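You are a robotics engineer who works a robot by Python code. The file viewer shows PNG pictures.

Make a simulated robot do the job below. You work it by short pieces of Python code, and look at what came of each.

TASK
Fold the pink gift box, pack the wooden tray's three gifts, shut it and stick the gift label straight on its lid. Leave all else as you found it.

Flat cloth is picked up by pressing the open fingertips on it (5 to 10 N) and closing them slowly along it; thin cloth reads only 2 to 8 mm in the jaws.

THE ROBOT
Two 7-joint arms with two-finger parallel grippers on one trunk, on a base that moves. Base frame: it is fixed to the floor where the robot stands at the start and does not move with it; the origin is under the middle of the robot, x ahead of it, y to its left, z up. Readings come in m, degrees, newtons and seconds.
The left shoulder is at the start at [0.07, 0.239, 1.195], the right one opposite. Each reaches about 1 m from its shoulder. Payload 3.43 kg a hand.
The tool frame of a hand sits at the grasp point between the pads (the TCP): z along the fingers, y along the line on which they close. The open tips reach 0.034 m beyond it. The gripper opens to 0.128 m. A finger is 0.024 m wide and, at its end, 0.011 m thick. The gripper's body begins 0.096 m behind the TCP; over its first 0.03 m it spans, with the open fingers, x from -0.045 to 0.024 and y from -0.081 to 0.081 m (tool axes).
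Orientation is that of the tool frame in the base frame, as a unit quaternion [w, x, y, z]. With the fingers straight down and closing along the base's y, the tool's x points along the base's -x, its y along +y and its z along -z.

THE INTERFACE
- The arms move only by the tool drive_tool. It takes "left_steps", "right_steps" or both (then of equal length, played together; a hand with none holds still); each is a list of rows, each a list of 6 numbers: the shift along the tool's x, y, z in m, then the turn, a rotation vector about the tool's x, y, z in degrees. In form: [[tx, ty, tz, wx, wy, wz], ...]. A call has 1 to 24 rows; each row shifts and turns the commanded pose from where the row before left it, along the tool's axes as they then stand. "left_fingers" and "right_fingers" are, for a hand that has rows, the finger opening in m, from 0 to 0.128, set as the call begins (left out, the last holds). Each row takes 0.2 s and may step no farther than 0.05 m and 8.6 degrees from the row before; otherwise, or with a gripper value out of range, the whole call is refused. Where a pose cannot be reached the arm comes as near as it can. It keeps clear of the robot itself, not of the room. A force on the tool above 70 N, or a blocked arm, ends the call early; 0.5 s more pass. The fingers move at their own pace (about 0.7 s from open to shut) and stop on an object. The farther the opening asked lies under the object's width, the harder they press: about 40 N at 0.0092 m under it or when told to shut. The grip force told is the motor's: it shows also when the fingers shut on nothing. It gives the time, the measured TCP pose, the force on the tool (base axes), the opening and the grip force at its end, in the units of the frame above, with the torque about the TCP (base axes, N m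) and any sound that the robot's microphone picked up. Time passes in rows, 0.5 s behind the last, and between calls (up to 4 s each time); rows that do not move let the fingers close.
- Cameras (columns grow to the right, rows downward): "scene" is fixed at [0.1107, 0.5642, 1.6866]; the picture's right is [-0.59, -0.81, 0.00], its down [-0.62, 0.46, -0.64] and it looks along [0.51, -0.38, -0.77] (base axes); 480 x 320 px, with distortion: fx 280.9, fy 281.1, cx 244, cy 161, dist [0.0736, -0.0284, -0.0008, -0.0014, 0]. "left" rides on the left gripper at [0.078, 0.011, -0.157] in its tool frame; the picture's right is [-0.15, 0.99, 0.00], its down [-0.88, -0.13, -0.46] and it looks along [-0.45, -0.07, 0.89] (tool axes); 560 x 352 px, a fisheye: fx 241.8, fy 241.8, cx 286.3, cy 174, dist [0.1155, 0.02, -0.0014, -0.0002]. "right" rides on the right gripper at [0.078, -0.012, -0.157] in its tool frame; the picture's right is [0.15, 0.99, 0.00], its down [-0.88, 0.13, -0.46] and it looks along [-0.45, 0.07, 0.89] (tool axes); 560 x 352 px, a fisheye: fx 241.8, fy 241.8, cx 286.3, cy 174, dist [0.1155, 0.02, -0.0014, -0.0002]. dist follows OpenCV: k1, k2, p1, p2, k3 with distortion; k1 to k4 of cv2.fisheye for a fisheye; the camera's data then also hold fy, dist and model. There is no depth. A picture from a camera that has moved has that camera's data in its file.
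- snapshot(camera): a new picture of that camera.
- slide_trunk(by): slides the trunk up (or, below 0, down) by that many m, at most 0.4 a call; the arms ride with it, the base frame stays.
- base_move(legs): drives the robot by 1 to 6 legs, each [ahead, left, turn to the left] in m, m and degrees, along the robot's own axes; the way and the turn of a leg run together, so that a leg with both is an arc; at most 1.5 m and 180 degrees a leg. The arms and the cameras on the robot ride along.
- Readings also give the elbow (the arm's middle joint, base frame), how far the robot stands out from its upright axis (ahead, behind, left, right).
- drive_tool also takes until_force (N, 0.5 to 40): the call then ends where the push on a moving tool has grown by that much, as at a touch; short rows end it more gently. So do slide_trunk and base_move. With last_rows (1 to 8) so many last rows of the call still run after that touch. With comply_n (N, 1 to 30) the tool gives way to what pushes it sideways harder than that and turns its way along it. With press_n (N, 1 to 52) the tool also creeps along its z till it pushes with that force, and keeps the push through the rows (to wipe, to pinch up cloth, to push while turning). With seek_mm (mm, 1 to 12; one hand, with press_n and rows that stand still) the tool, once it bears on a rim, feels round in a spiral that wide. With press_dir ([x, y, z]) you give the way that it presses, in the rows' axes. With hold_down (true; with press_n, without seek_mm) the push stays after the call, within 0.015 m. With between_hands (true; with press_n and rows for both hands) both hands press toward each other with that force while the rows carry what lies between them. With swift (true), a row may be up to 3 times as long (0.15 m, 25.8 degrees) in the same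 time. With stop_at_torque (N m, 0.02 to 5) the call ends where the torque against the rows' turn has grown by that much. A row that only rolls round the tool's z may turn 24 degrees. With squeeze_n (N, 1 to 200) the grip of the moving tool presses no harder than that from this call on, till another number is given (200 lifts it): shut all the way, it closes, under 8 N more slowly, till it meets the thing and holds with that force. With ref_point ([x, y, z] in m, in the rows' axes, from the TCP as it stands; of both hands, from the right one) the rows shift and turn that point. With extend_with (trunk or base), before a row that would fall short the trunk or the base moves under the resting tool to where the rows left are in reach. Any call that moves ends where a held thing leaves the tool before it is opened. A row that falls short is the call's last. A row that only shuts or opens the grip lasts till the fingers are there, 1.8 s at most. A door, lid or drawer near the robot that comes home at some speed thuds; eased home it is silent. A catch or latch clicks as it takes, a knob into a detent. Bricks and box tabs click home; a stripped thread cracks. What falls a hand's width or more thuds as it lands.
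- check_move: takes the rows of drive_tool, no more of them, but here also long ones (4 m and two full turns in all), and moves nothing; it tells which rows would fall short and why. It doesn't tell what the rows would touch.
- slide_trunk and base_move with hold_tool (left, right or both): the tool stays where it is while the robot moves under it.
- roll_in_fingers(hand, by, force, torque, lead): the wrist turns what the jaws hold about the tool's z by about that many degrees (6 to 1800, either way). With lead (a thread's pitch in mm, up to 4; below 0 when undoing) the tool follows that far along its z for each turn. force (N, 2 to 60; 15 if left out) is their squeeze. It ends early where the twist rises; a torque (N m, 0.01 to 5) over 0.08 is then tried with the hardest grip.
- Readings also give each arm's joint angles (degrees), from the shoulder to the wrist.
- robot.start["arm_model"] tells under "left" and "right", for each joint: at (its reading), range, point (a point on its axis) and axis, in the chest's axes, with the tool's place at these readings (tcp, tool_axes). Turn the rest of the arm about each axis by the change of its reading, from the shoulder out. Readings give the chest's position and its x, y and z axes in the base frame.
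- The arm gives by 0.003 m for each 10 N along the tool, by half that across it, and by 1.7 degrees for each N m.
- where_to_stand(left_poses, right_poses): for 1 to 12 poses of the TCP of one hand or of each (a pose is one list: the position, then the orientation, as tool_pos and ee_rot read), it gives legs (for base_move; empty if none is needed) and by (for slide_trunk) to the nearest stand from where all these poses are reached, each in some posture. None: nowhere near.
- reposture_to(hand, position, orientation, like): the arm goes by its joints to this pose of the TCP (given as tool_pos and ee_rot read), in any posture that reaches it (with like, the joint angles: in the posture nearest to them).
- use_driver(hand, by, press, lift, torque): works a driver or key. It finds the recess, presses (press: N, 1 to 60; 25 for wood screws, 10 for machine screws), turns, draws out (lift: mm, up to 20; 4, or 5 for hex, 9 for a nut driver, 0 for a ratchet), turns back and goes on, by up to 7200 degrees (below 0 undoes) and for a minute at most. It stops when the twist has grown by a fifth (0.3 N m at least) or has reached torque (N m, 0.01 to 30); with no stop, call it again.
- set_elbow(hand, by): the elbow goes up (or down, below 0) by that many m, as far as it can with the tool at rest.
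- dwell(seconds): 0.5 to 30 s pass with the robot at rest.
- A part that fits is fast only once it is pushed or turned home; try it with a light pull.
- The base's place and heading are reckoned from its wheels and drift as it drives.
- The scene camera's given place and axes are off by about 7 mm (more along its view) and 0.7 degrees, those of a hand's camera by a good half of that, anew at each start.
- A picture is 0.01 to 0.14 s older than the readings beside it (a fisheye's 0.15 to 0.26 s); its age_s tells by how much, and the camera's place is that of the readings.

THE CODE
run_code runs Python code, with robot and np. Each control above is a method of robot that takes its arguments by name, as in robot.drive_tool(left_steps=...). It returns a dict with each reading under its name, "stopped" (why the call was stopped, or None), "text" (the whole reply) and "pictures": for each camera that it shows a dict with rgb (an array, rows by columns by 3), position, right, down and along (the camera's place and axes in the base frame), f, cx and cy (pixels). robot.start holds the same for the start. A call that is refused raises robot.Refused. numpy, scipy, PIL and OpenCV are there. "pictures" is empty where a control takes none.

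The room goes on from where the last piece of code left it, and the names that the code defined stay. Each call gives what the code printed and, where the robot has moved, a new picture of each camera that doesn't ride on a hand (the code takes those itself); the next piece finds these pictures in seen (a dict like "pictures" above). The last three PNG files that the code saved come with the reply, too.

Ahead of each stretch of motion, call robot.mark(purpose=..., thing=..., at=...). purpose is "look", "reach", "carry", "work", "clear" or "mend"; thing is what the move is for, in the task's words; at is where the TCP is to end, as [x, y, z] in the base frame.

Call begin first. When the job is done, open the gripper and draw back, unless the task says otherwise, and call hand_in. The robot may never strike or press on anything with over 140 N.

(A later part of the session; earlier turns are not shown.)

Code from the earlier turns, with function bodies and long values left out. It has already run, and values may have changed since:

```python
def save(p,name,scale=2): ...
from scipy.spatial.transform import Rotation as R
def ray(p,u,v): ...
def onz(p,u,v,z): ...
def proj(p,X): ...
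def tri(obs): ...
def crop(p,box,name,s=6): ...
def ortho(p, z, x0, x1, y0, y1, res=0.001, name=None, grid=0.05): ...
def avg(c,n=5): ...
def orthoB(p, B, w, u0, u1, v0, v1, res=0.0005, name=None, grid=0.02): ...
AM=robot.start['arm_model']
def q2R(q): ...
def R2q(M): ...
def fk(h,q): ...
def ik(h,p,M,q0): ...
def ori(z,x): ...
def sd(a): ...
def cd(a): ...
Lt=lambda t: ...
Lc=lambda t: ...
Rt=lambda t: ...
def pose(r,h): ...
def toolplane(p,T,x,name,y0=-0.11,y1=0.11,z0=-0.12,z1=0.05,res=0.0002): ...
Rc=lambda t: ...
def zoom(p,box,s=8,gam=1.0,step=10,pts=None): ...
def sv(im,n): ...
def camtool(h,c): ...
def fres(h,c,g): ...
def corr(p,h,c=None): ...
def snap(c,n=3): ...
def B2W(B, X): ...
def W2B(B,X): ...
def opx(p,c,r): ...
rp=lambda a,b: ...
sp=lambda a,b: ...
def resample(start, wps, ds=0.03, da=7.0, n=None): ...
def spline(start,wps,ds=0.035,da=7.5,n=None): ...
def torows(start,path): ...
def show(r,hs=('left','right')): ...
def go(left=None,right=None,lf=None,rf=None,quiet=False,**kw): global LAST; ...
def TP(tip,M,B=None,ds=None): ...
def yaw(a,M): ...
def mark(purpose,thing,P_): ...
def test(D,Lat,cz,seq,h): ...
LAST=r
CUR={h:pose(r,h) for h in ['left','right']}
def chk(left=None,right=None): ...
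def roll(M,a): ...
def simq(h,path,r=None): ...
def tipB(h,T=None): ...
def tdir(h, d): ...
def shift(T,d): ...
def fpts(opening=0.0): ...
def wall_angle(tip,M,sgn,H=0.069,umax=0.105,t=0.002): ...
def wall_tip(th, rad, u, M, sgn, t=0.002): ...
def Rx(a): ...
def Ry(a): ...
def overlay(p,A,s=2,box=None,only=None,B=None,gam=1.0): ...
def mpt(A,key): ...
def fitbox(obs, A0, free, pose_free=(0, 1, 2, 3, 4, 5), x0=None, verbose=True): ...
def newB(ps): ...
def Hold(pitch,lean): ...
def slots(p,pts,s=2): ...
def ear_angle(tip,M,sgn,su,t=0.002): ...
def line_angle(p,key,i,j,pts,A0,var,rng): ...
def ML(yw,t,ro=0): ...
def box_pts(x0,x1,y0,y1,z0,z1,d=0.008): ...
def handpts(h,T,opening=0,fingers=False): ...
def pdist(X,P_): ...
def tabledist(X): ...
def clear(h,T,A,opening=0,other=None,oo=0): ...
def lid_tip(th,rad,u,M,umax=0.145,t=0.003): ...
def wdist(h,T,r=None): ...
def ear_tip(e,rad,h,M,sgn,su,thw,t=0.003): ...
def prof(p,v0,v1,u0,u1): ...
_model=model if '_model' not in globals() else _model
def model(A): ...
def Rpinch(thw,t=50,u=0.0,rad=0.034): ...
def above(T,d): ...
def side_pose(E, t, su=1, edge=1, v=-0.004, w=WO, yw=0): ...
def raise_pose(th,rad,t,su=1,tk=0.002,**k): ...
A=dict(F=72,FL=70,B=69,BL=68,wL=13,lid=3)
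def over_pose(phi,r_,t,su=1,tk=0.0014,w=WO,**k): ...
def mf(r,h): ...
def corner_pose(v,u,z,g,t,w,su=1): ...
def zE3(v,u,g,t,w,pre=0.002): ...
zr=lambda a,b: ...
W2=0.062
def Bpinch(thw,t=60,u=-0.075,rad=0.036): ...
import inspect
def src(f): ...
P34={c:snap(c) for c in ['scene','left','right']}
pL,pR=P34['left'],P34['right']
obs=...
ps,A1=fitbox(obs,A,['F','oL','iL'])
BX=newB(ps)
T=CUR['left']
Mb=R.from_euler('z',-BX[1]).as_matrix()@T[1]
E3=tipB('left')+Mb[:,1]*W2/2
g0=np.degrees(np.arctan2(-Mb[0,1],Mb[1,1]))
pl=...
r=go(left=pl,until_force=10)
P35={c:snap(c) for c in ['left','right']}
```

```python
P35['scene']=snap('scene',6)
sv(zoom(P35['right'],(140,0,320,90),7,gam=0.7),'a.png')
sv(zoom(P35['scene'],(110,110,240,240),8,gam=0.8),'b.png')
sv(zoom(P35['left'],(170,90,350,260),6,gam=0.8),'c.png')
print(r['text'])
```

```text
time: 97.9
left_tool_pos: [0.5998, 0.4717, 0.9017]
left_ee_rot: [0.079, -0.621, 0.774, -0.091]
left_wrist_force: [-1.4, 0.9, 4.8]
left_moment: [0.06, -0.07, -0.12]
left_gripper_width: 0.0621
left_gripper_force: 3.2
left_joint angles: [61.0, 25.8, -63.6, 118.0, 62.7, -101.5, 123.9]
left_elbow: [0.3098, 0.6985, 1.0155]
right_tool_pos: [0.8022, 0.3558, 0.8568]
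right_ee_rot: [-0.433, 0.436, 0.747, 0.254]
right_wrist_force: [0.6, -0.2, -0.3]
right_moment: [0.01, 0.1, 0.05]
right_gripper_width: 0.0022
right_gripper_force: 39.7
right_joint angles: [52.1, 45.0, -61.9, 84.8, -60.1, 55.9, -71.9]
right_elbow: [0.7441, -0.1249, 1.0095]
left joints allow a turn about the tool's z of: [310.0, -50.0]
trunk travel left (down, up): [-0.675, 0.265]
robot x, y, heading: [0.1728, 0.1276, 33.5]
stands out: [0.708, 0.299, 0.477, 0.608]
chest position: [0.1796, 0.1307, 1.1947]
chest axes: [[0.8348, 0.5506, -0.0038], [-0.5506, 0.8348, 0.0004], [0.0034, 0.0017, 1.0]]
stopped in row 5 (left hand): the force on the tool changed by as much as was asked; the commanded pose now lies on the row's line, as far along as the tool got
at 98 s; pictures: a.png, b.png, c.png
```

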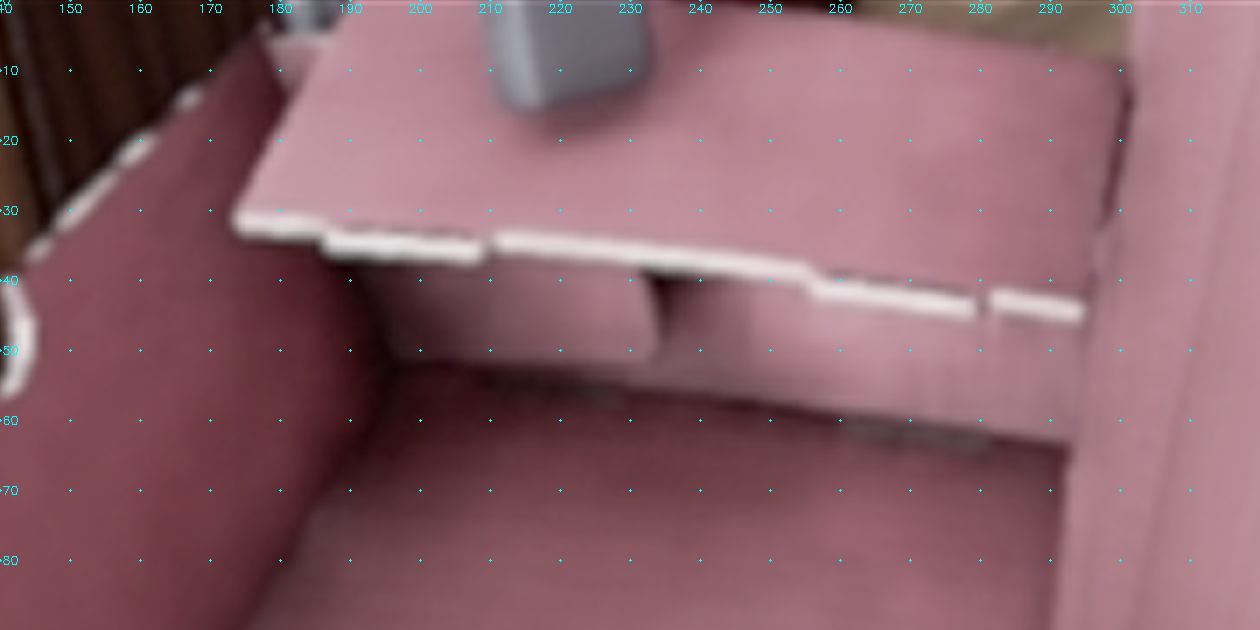

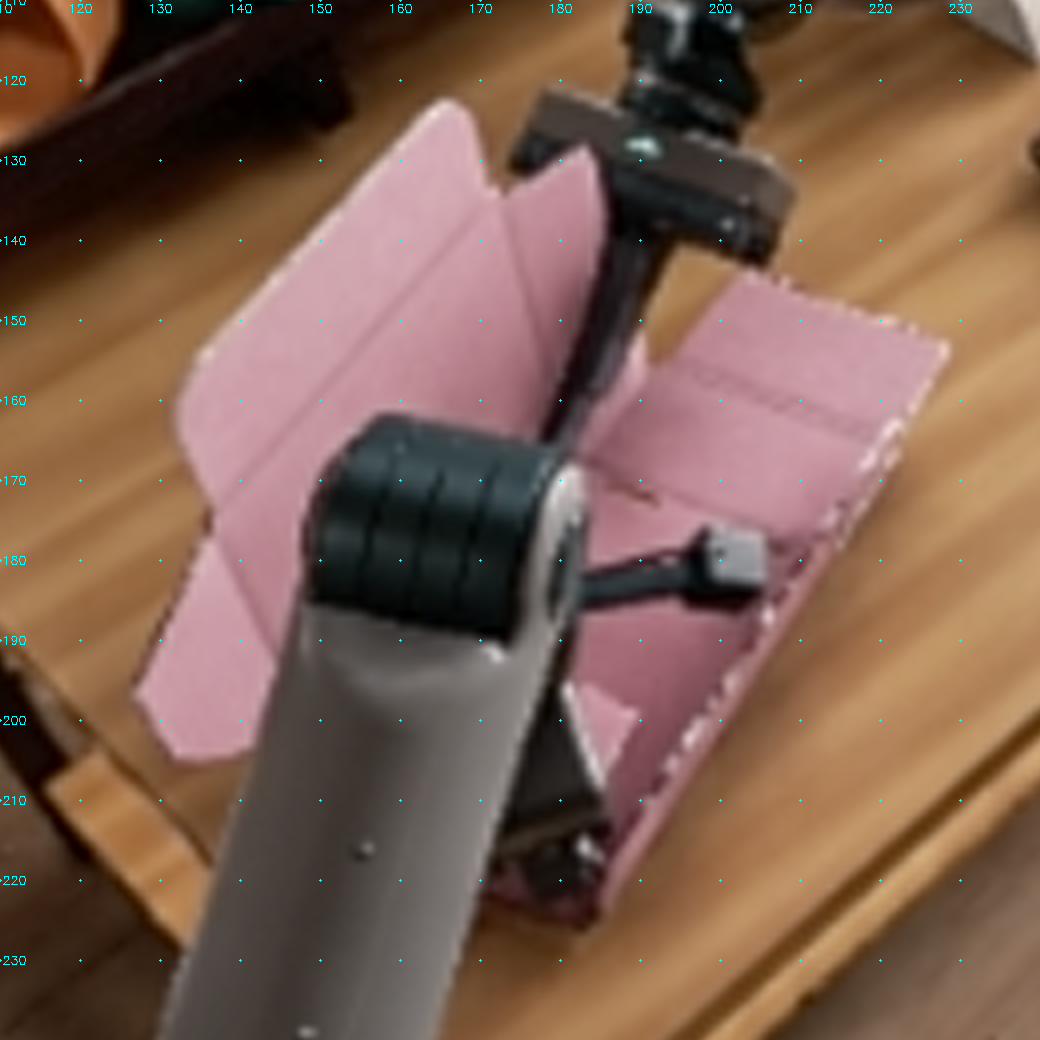

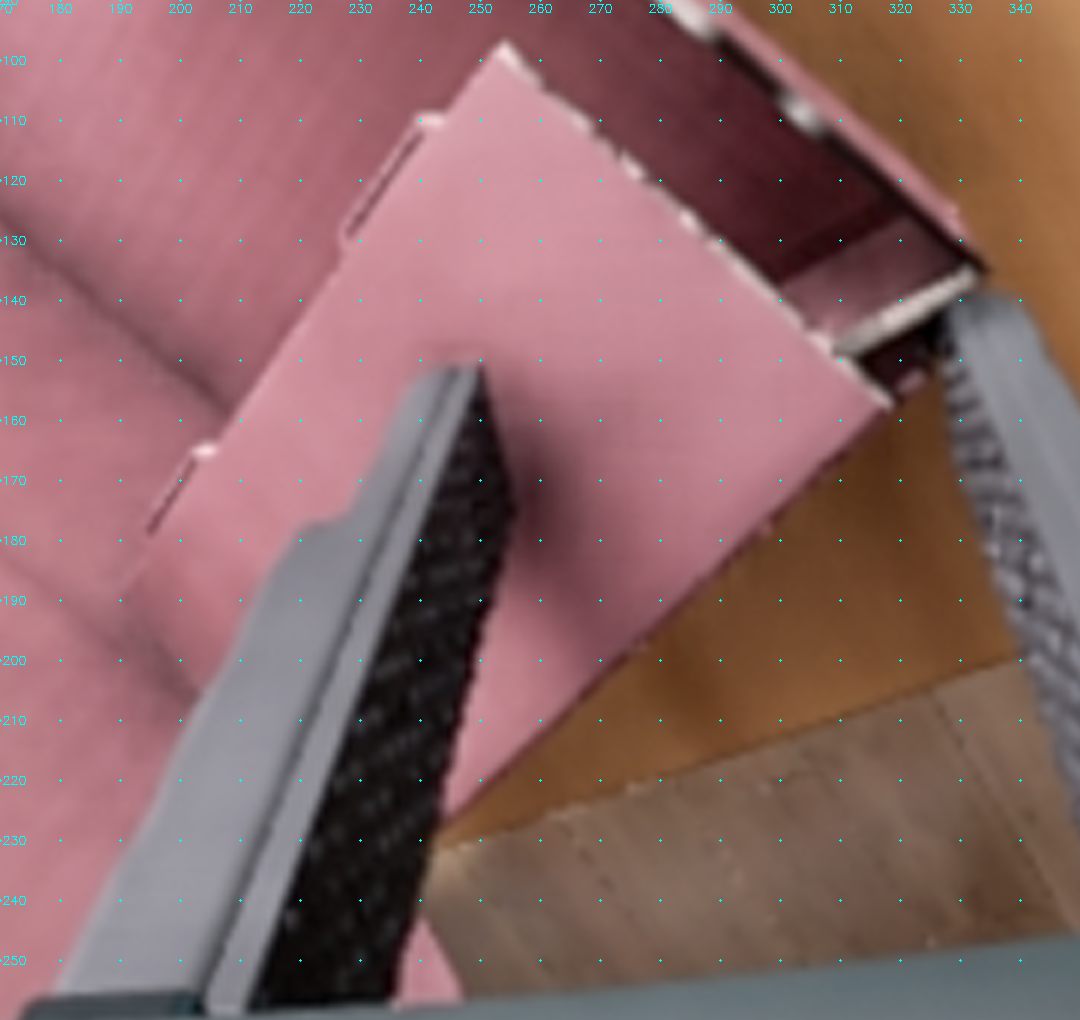

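```python
s_=inspect.getsource(_model).replace("def model(A)","def _model(A)").replace("S_=child(O,[0,su*D['ho'],0],Rx(su*g('i'+e)/2)); N=child(S_,[0,su*D['sp'],0],Rx(su*g('i'+e)/2))","a_=A.get('a'+e,g('i'+e)/2); S_=child(O,[0,su*D['ho'],0],Rx(su*a_)); N=child(S_,[0,su*D['sp'],0],Rx(su*(g('i'+e)-a_)))")
exec(s_)
pL,pR=P35['left'],P35['right']
obs=[(pR,(-.0505,-.1005,0),147,179.3),(pR,(-.0225,-.1005,0),176.5,183.5),(pR,(.0225,-.1005,0),226,191.3),
 (pR,(.0225,.1005,0),260,61.3),(pR,(.0505,.1005,0),281,63.3),
 (pL,(-.0225,-.1005,0),160,37.5),(pL,(.0225,-.1005,0),146.5,69),(pL,(.0505,-.1005,0),140.5,87.5),
 (pL,('F',2),333,134),(pR,('F',3),71.5,126),(pR,('FR',3),45.5,178),(pR,('FR',2),43.5,222),(pR,('F',2),177.5,4.5),
 (pL,(-.0698,.1045,-.001),329,125),(pL,('iL',3),254,98),(pR,('iL',3),173.5,31.5),(pR,('iL',2),295,44.5),(pL,('iL',0),318.3,157.5),(pR,('iL',1),301.5,10),
 (pR,('FL',1),233.5,51.5)]
A.update(iL=105,aL=10,FL=100,F=79,oL=88)
ps,A1=fitbox(obs,A,['F','oL','iL','aL','FL'],pose_free=(0,1,5))
print(line_angle(pL,'FL',4,3,[(330,136),(320,142),(311,148)],A1,'FL',np.arange(85,115)))
B1=newB(ps)
sv(overlay(P35['left'],A1,6,box=(170,90,350,260),B=B1),'a.png')
sv(overlay(P35['right'],A1,6,box=(140,0,320,90),B=B1),'b.png')
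```

```text
pose [ 2.1 -0.7  0.   0.   0.   0.3] {'F': 76.0, 'oL': 86.0, 'iL': 104.3, 'aL': 40.2, 'FL': 105.8} res [-0.1 -0.8 -0.1 -0.5  0.9 -1.   0.1 -0.2 -0.5  0.7  1.8 -0.1  2.   0.5
  1.2 -0.  -0.9 -1.3  1.  -0.  -0.5  0.9 -1.3 -0.8 -0.1  0.9 -1.5 -2.7
 -0.1  0.3  1.3 -0.2 -0.5  0.  -0.4 -0.2 -0.   0.   1.4  1.1]
(np.int64(102), np.float64(0.30475088264493944))
at 98 s; pictures: a.png, b.png
```

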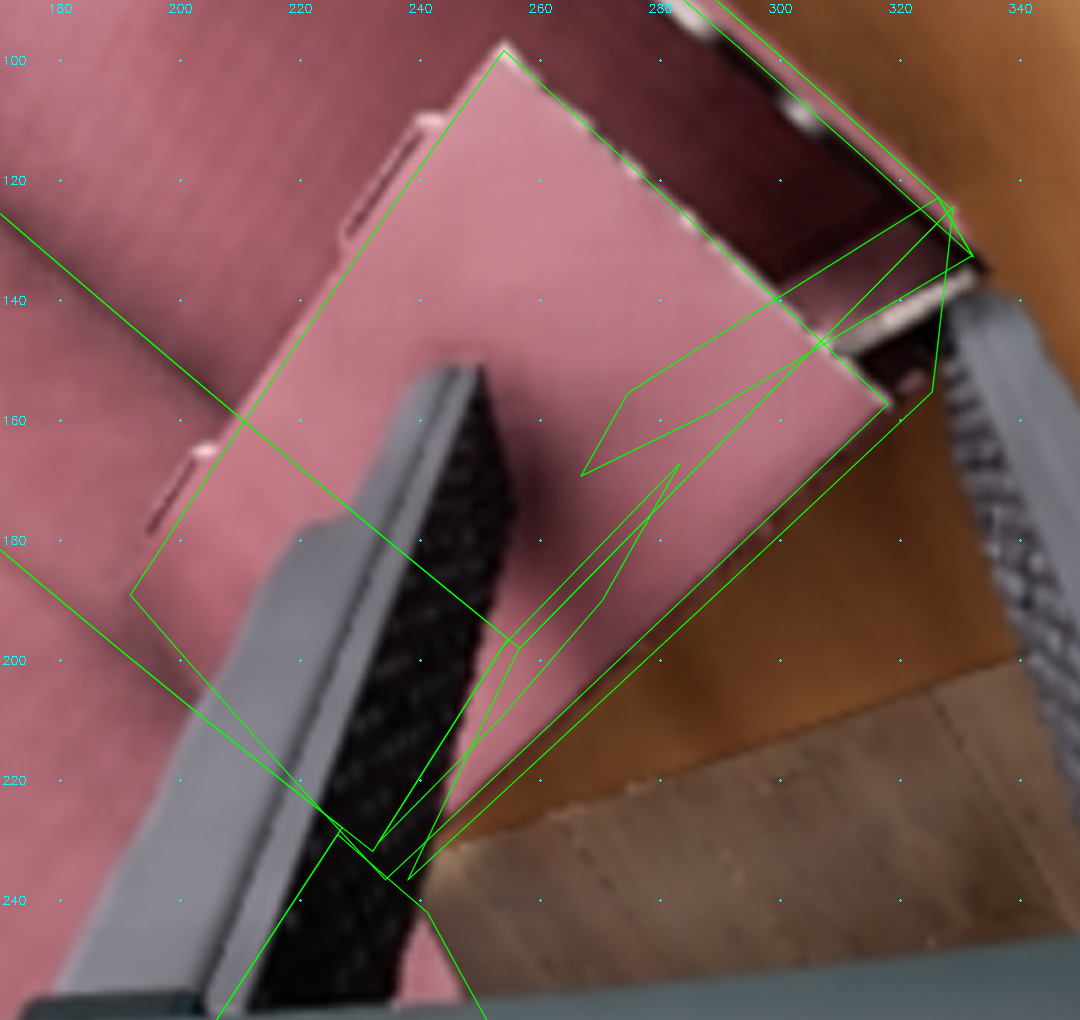

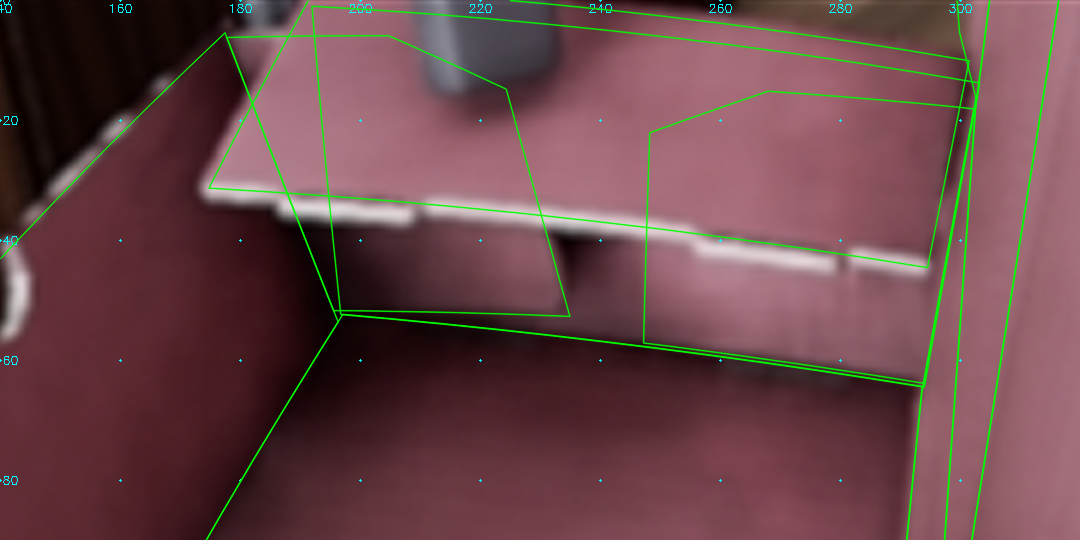

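```python
BX=B1; A=A1
CUR['right']=pose(LAST,'right')
T=CUR['left']; Mb=R.from_euler('z',-BX[1]).as_matrix()@T[1]
E3=tipB('left')+Mb[:,1]*W2/2; g0=np.degrees(np.arctan2(-Mb[0,1],Mb[1,1])); print(E3, np.degrees(np.arccos(-Mb[2,2])), g0)
z0=E3[2]
pl=[corner_pose(v,u,z0+dz,g,t,W2) for v,u,dz,g,t in [(-0.072,0.1185,0,49,13),(-0.082,0.119,0,49.5,12.5),(-0.090,0.116,-0.0005,50,12),(-0.091,0.109,-0.001,50,11),(-0.084,0.107,-0.001,50,10.5),(-0.077,0.1055,-0.0015,50,10),(-0.0725,0.1048,-0.002,50,9)]]
mark('mend','pink gift box: front wall',pl[-1])
r=go(left=pl)
show(r,['right'])
A.update(F=87,FL=92,oL=89,iL=108)
P36={c:snap(c) for c in ['left','right']}
sv(overlay(P36['right'],A,2),'a.png')
sv(overlay(P36['left'],A,2),'b.png')
sv(zoom(P36['left'],(240,80,380,190),8,gam=0.7),'c.png')
```

```text
[-0.06818239  0.11484219  0.05827404] 13.848053894279113 47.74527329901332
t 99.8 stopped: None
left tip(v,u,w) [-53.4  87.6  67.8] z [ 0.14 -0.1  -0.99] F [-16.4  13.4  17.3] M [ 0.1  -0.72 -0.85] w 0.0619 1.1 q [  67.   25.  -71.  116.   68. -100.  128.] err [-5.   2.5  6.6] 1.7
  | left joints allow a turn about the tool's z of: [310.0, -50.0]
t 99.8 stopped: None
right tip(v,u,w) [ 71.  -78.   38.5] z [ 0.01  0.87 -0.5 ] F [ 10.7 -11.9  -3.6] M [ 0.09 -0.08  0.36] w 0.0025 39.2 q [ 52.  45. -62.  84. -60.  57. -73.] err [ 4.3 -6.4  1.6] 0.6
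  | left joints allow a turn about the tool's z of: [310.0, -50.0]
at 100 s; pictures: scene, a.png, b.png, c.png
```

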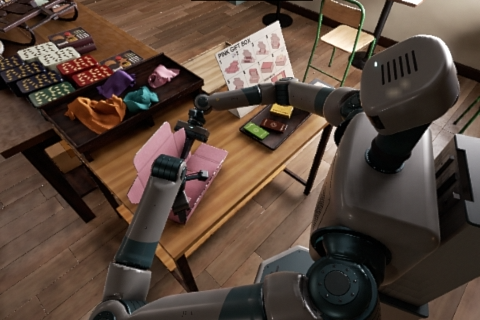

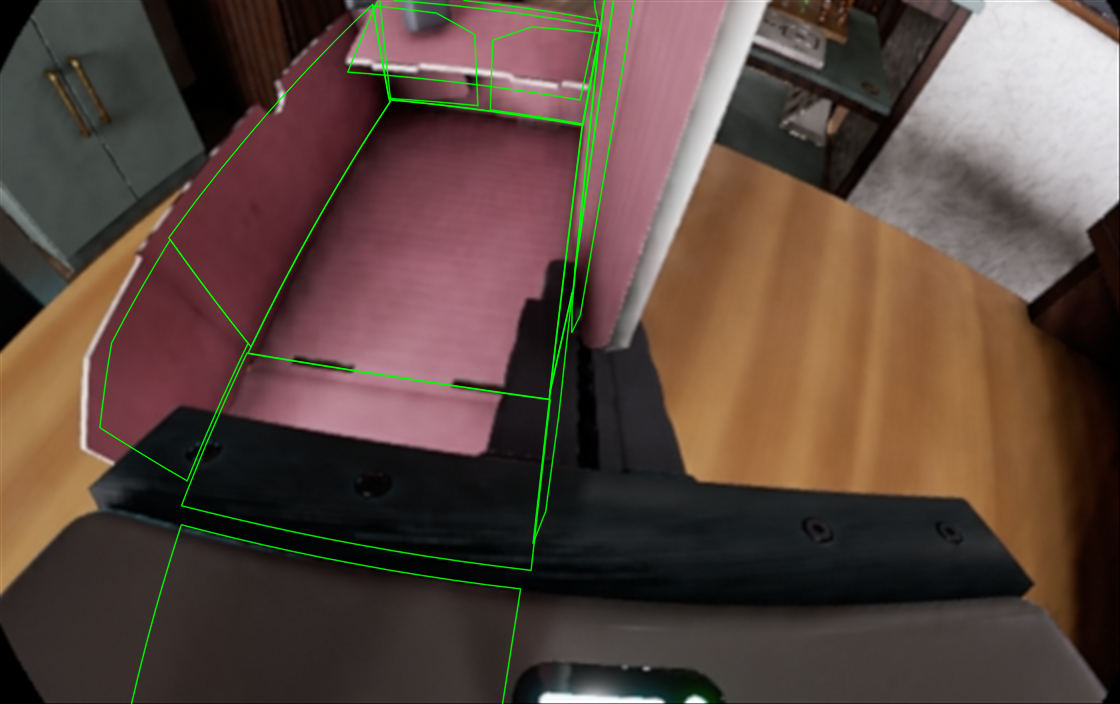

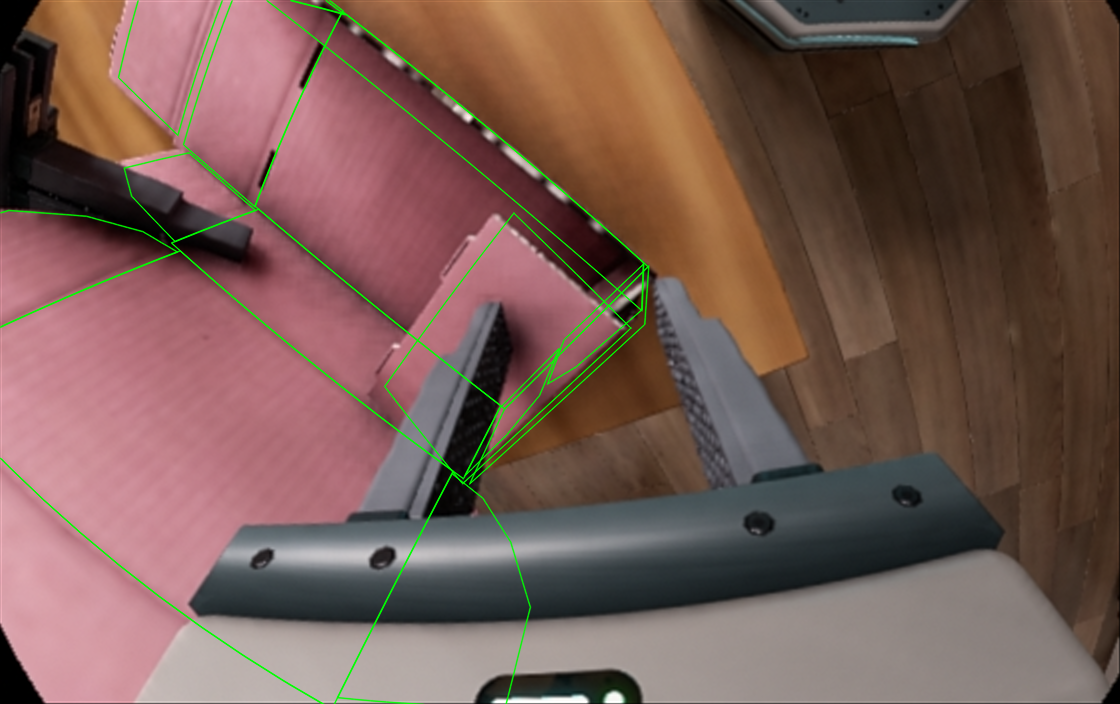

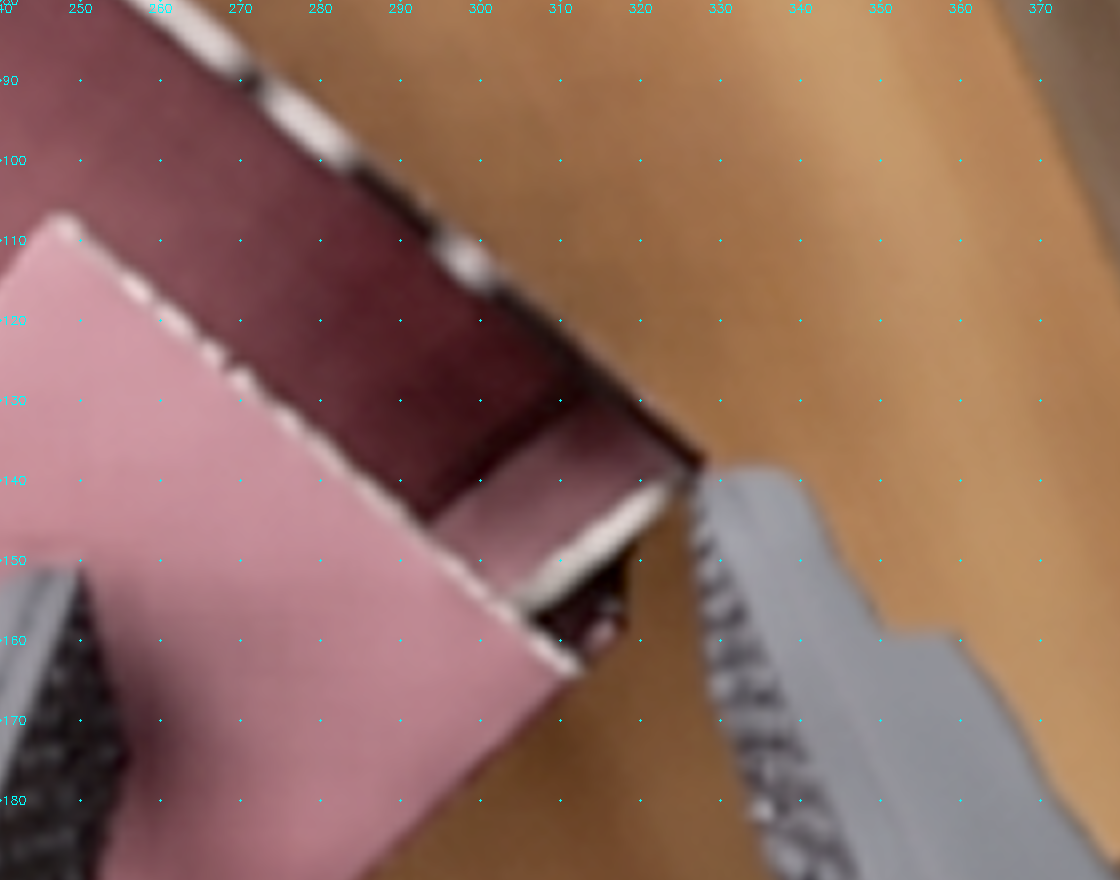

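```python
pl=[corner_pose(v,u,z,50,t,W2) for v,u,z,t in [(-0.0735,0.1065,0.057,13),(-0.073,0.1075,0.057,17),(-0.0715,0.1075,0.056,20)]]
mark('mend','pink gift box: front wall',pl[-1])
r=go(left=pl)
show(r,['right'])
A.update(F=87,FL=92,oL=89,iL=98)
P37={c:snap(c) for c in ['left','right']}
sv(overlay(P37['right'],A,2),'a.png')
sv(overlay(P37['left'],A,2),'b.png')
sv(zoom(P37['left'],(240,80,380,190),8,gam=0.7),'c.png')
```

```text
t 100.7 stopped: None
left tip(v,u,w) [-49.7  90.5  65.8] z [ 0.25 -0.21 -0.94] F [-2.8  3.3  4.3] M [ 0.16  0.02 -0.13] w 0.0619 2.1 q [ 64.  30. -70. 122.  61. -93. 130.] err [-0.3  1.4 -0.7] 0.8
  | left joints allow a turn about the tool's z of: [340.0, -60.0]
t 100.7 stopped: None
right tip(v,u,w) [ 67.7 -71.8  37.5] z [ 0.    0.87 -0.5 ] F [ 1.2 -4.   0. ] M [-0.   -0.01  0.21] w 0.0023 40.2 q [ 52.  45. -62.  84. -60.  56. -72.] err [ 1.3 -0.2  0.7] 0.3
  | left joints allow a turn about the tool's z of: [340.0, -60.0]
at 101 s; pictures: scene, a.png, b.png, c.png
```

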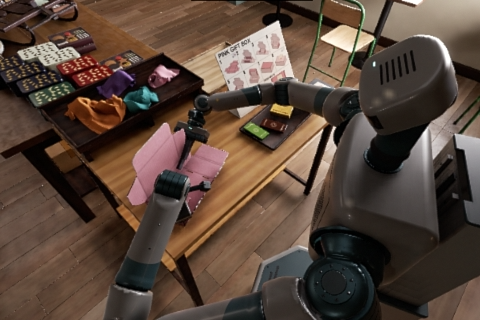

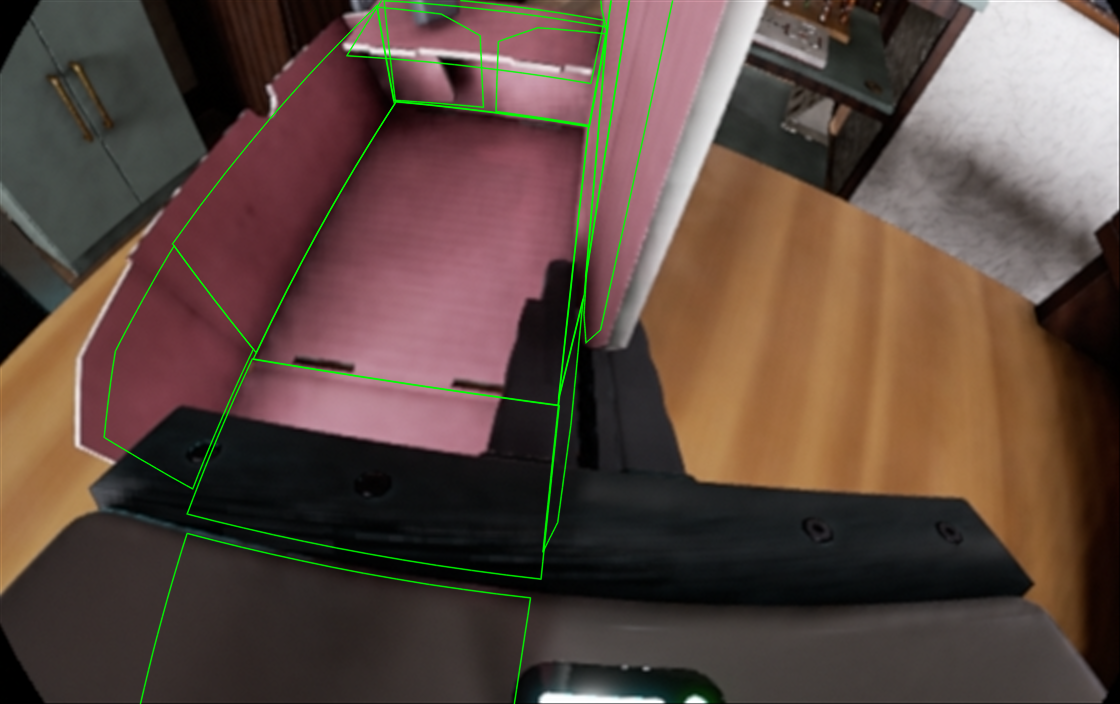

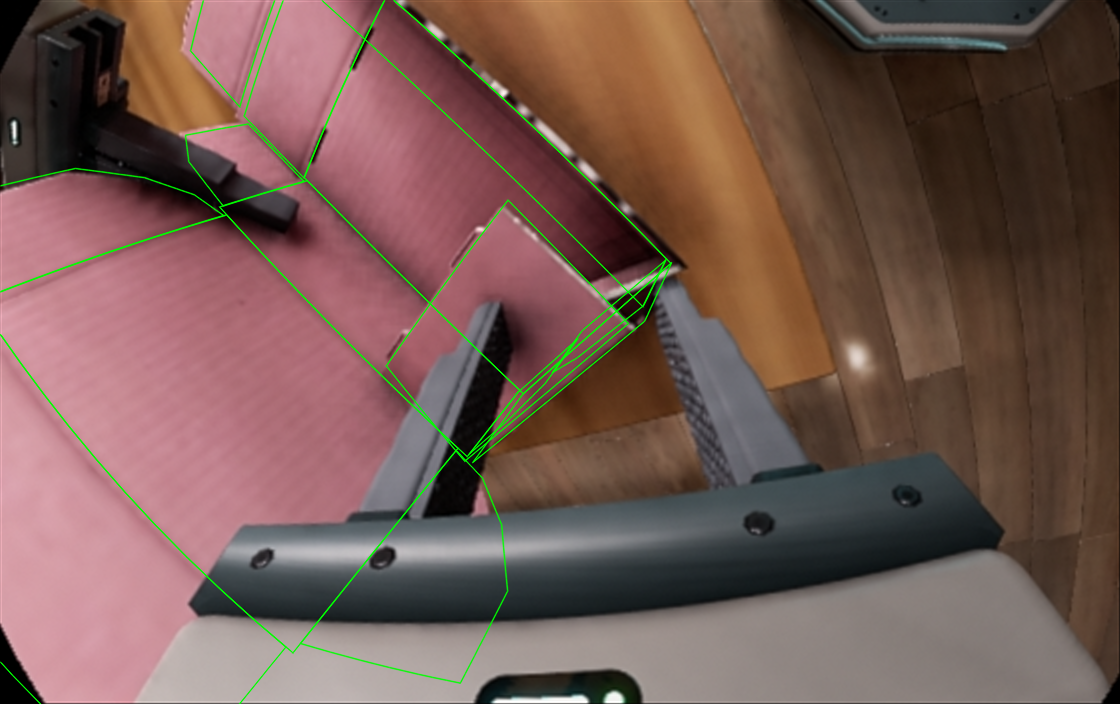

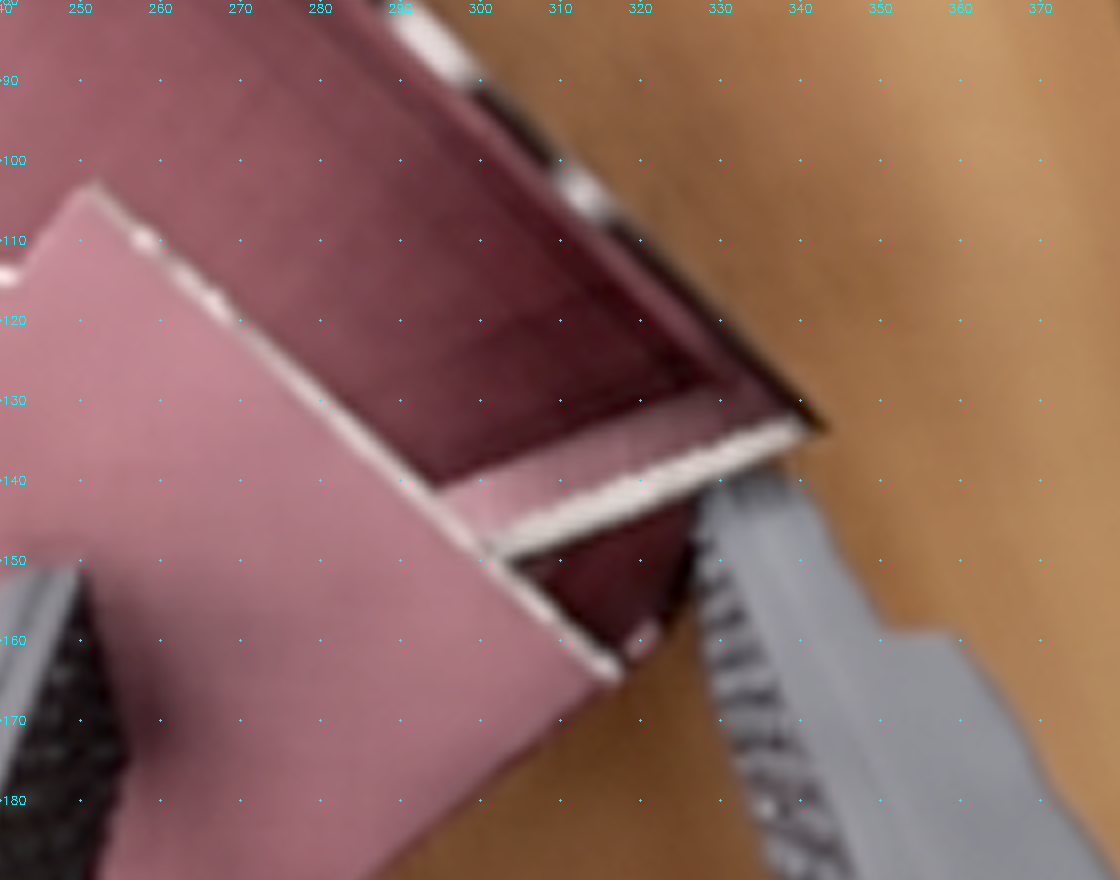

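```python
pL,pR=P37['left'],P37['right']
sv(zoom(pR,(30,0,310,240),4,gam=0.8),'a.png')
sv(zoom(pL,(110,0,350,200),5,gam=0.8),'b.png')
T=pose(LAST,'left')
print(proj(pL,[T[0]+T[1]@np.array([x,y,0.034]) for y in (-0.031,0.031,0.042) for x in (0.012,0.010,-0.010,-0.012)]).round(1))
```

```text
[[253.1 148.9]
 [253.6 151.1]
 [258.3 172.4]
 [258.8 174.5]
 [327.9 138.7]
 [328.1 141. ]
 [329.9 163.1]
 [330.1 165.3]
 [341.3 137. ]
 [341.4 139.3]
 [342.7 161.5]
 [342.8 163.6]]
at 101 s; pictures: a.png, b.png
```

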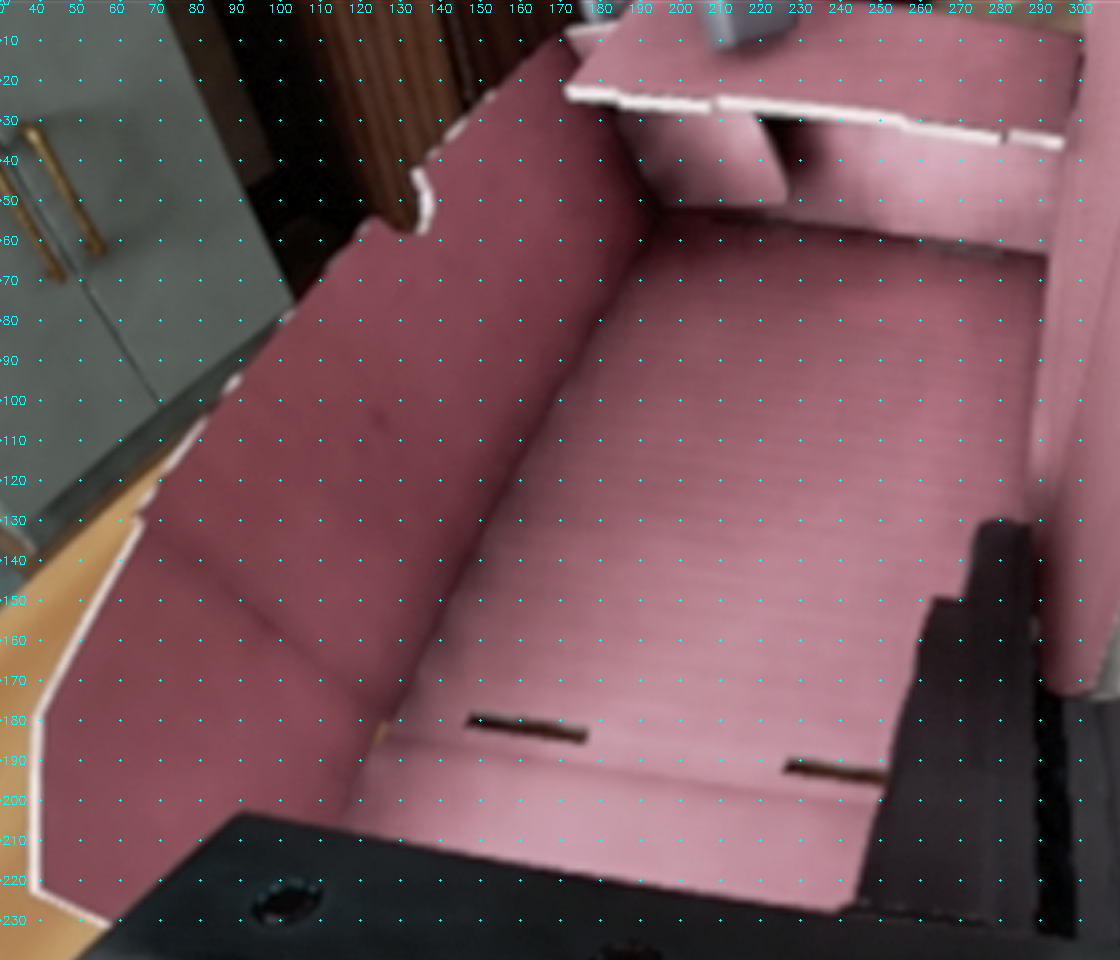

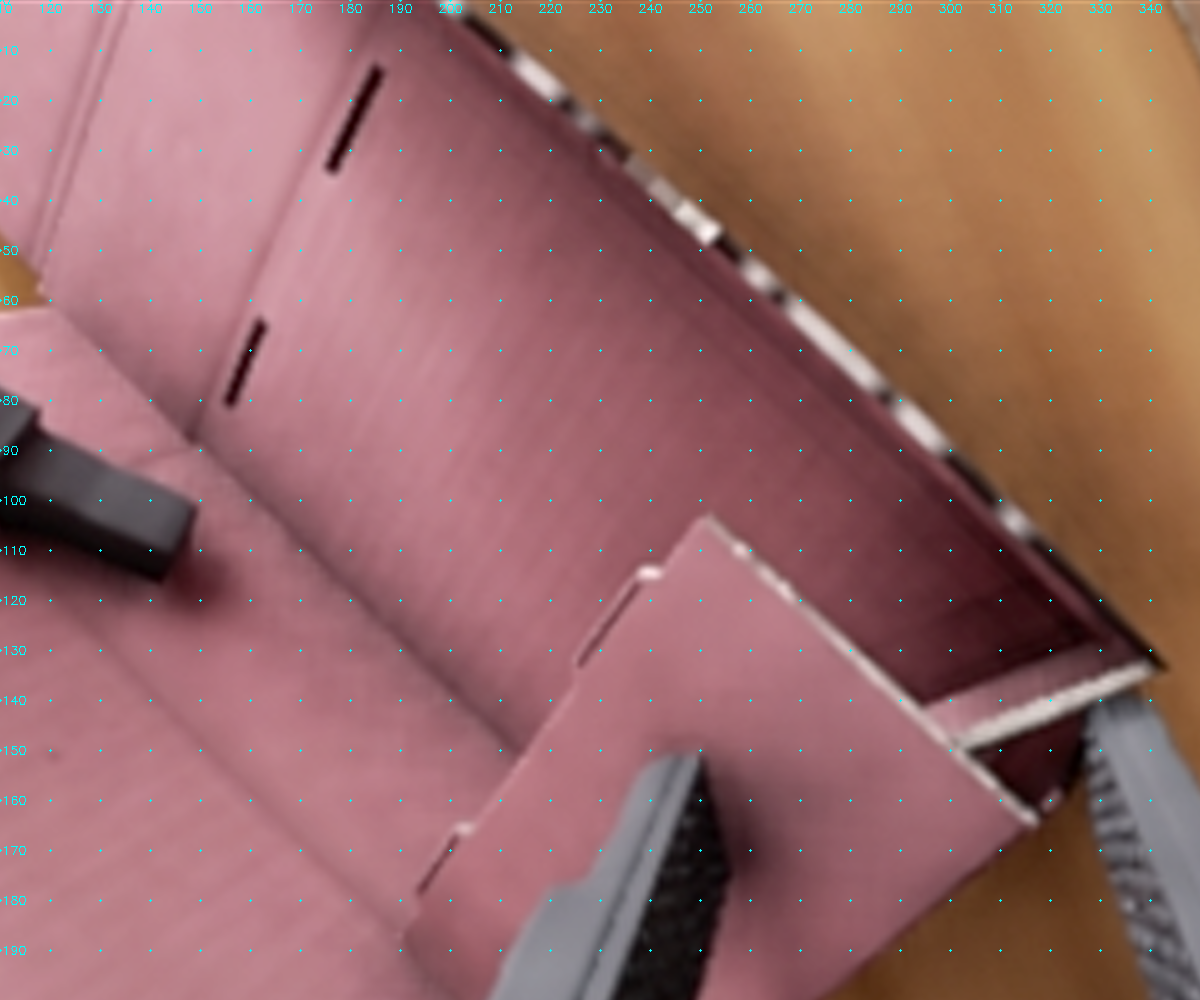

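```python
obs=[(pR,(-.0505,-.1005,0),147,179.8),(pR,(-.0225,-.1005,0),176.7,184),(pR,(.0225,-.1005,0),226,191.3),
 (pR,(.0225,.1005,0),259.5,61.5),(pR,(.0505,.1005,0),280.5,63.5),
 (pL,(-.0505,-.1005,0),185.8,13.3),(pL,(-.0225,-.1005,0),176,34.4),(pL,(.0225,-.1005,0),162.3,64),(pL,(.0505,-.1005,0),155.8,81.3),
 (pL,('F',2),341.5,133),(pR,('F',3),64,128),(pR,('FR',3),39.5,178),(pR,('FR',2),38.5,222),(pR,('F',2),170.5,7),
 (pL,('iL',3),251.5,103.5),(pR,('iL',3),171.5,23),(pR,('iL',2),296,35.7),(pL,('iL',0),317,164.5),(pR,('iL',1),301,10),(pL,('iL',2),190.5,186),
 (pR,('FL',1),227,51)]
ps,A1=fitbox(obs,A,['F','oL','iL','aL','FL'],pose_free=(0,1,5))
BX=newB(ps); A=A1
T=pose(LAST,'left'); Mb=R.from_euler('z',-BX[1]).as_matrix()@T[1]
print(tipB('left',T)+Mb[:,1]*W2/2, tipB('left')+Mb[:,1]*W2/2)
print(model(A)['FL'].round(4), model(A)['iL'].round(4))
```

```text
pose [ 0.6 -3.1  0.   0.   0.   0.5] {'F': 68.6, 'oL': 83.9, 'iL': 97.9, 'aL': 52.3, 'FL': 116.1} res [-0.4 -0.8 -0.3 -0.5  1.3 -0.6  0.6 -0.8  0.1  0.1  0.9  0.4  0.8 -0.
  1.3  0.5  0.9 -0.  -2.9 -2.9  0.4 -0.1 -2.   2.1 -2.5 -0.1  0.4 -0.5
  0.4 -0.8  1.6 -0.7  0.4 -0.1 -0.8 -2.   0.6 -0.3  1.   0.8  0.5  0.6]
[-0.0717662   0.11310071  0.05559964] [-0.07124714  0.11135723  0.05641284]
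[[-0.0696  0.1036  0.0015]
 [-0.0156  0.0753  0.0227]
 [-0.0339  0.0753  0.0692]
 [-0.0579  0.0856  0.0727]
 [-0.0933  0.1036  0.0621]] [[-0.066   0.1094  0.0737]
 [ 0.066   0.1094  0.0737]
 [ 0.063   0.0409  0.0716]
 [-0.063   0.0409  0.0716]]
at 101 s; pictures: none, as the robot has not moved
```

```python
pl=[corner_pose(v,u,z,50,t,W2) for v,u,z,t in [(-0.076,0.1165,0.055,24),(-0.090,0.119,0.053,28),(-0.100,0.114,0.053,28),(-0.101,0.104,0.053,28),(-0.091,0.102,0.053,28),(-0.081,0.103,0.053,28),(-0.073,0.1045,0.053,28)]]
mark('mend','pink gift box: front wall',pl[-1])
r=go(left=pl)
show(r,['right'])
A.update(F=88,FL=92,oL=90,iL=85,aL=35)
P38={c:snap(c) for c in ['left','right']}
sv(overlay(P38['right'],A,2),'a.png')
sv(overlay(P38['left'],A,2),'b.png')
sv(zoom(P38['left'],(240,80,380,190),8,gam=0.7),'c.png')
```

```text
t 102.7 stopped: None
left tip(v,u,w) [-53.1  87.1  66.5] z [ 0.35 -0.3  -0.89] F [-2.   2.9  0.5] M [ 0.    0.13 -0.05] w 0.0619 1.5 q [ 60.  32. -68. 128.  53. -88. 132.] err [-0.7  0.  -0.9] 0.9
  | left joints allow a turn about the tool's z of: [360.0, -60.0]
t 102.7 stopped: None
right tip(v,u,w) [ 66.9 -69.8  37.1] z [ 0.02  0.87 -0.5 ] F [ 1.8 -1.4  0.3] M [ 0.03  0.1  -0.15] w 0.0023 40.0 q [ 52.  45. -62.  85. -60.  56. -72.] err [ 1.4 -0.8  0.2] 0.4
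  | left joints allow a turn about the tool's z of: [360.0, -60.0]
at 103 s; pictures: scene, a.png, b.png, c.png
```

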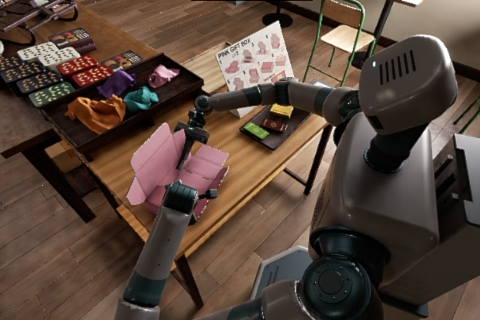

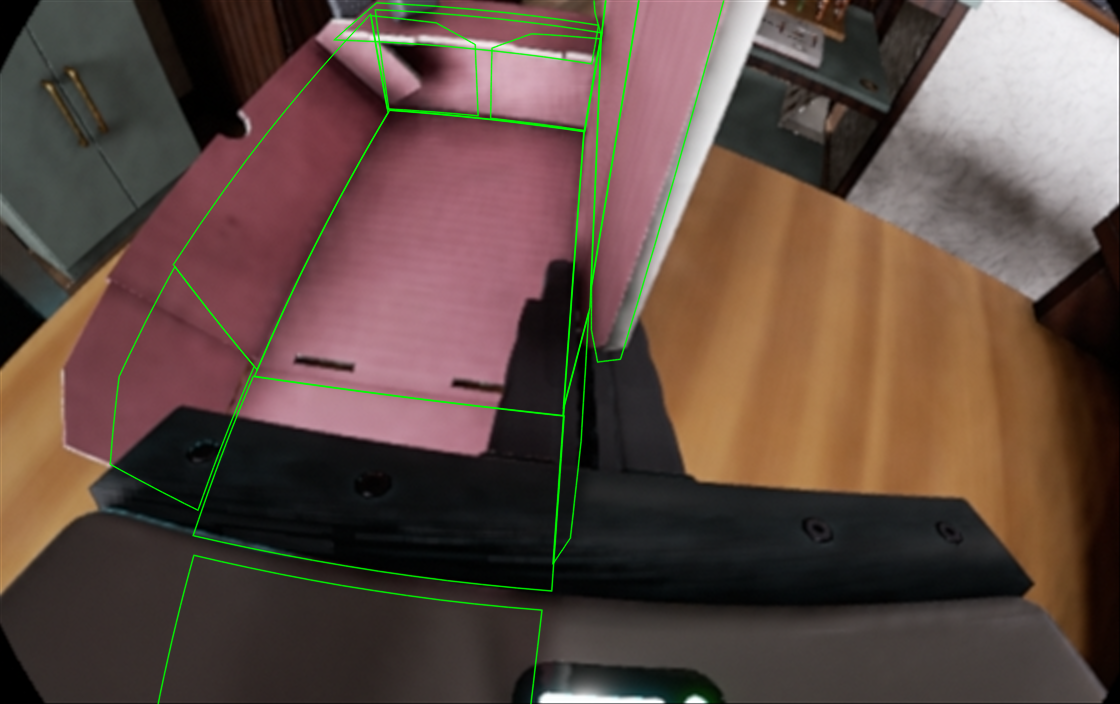

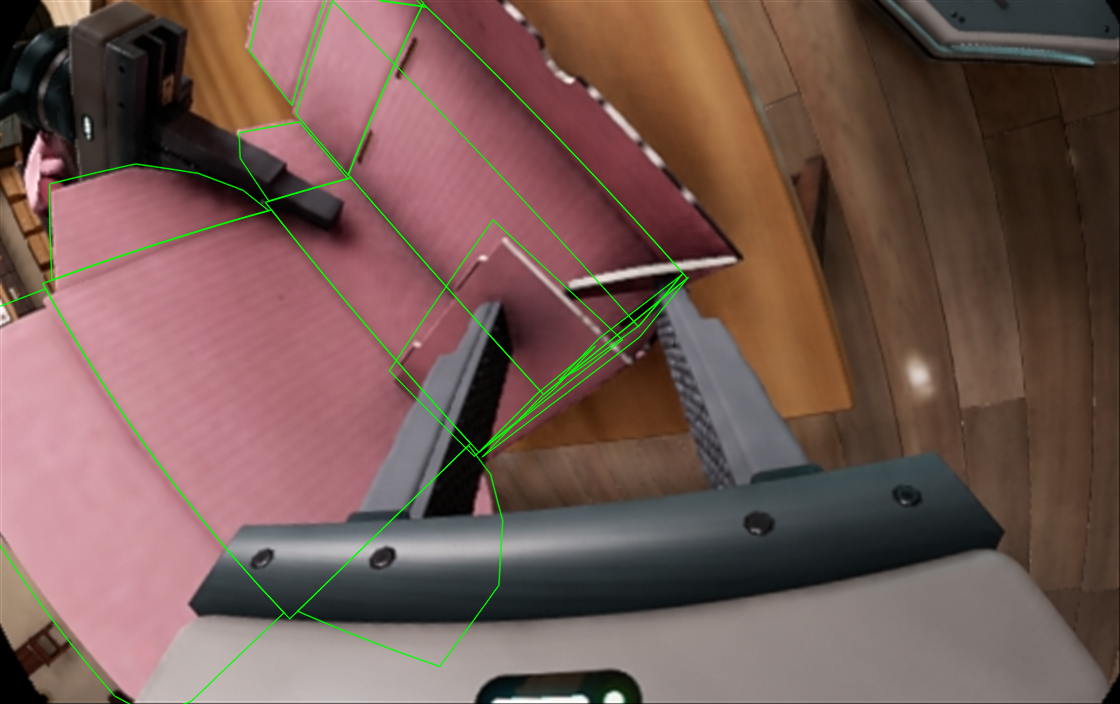

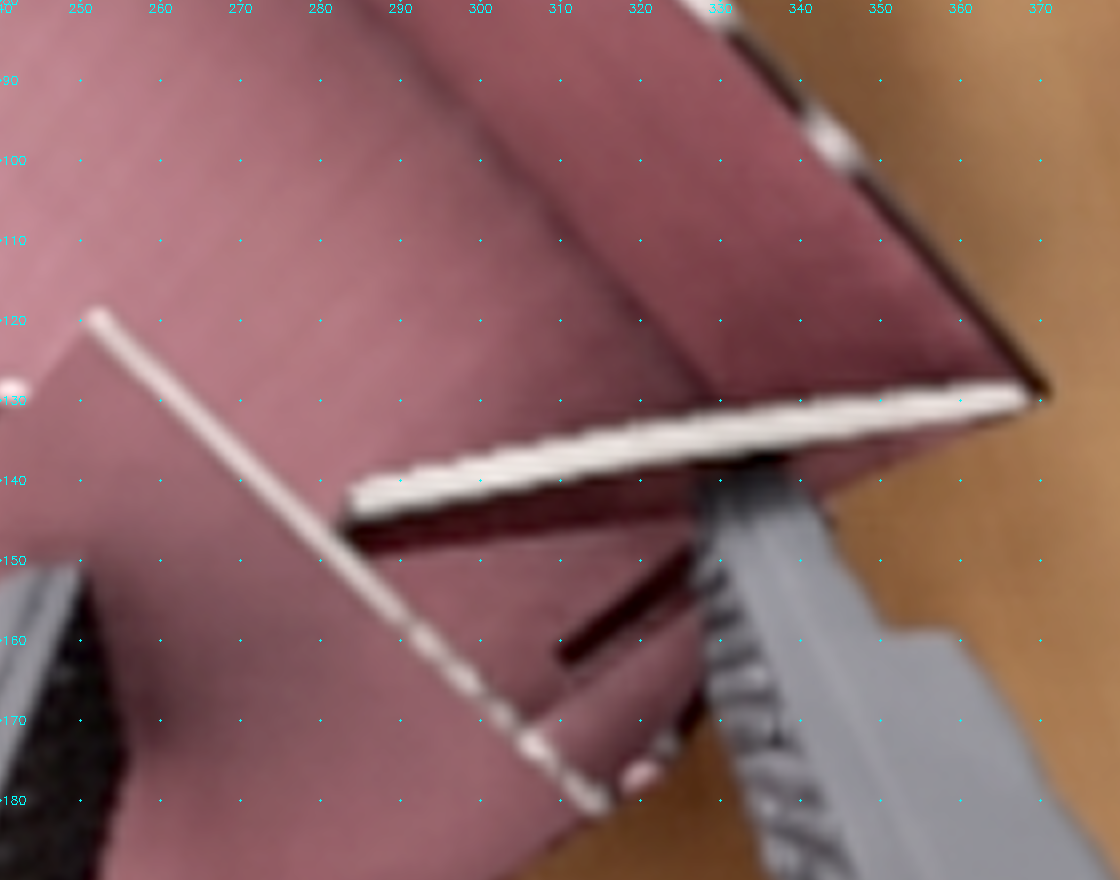

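```python
pL,pR=P38['left'],P38['right']
sv(zoom(pR,(20,0,310,240),4,gam=0.8),'a.png')
sv(zoom(pL,(150,0,390,240),5,gam=0.8),'b.png')
```

```text
at 103 s; pictures: a.png, b.png
```

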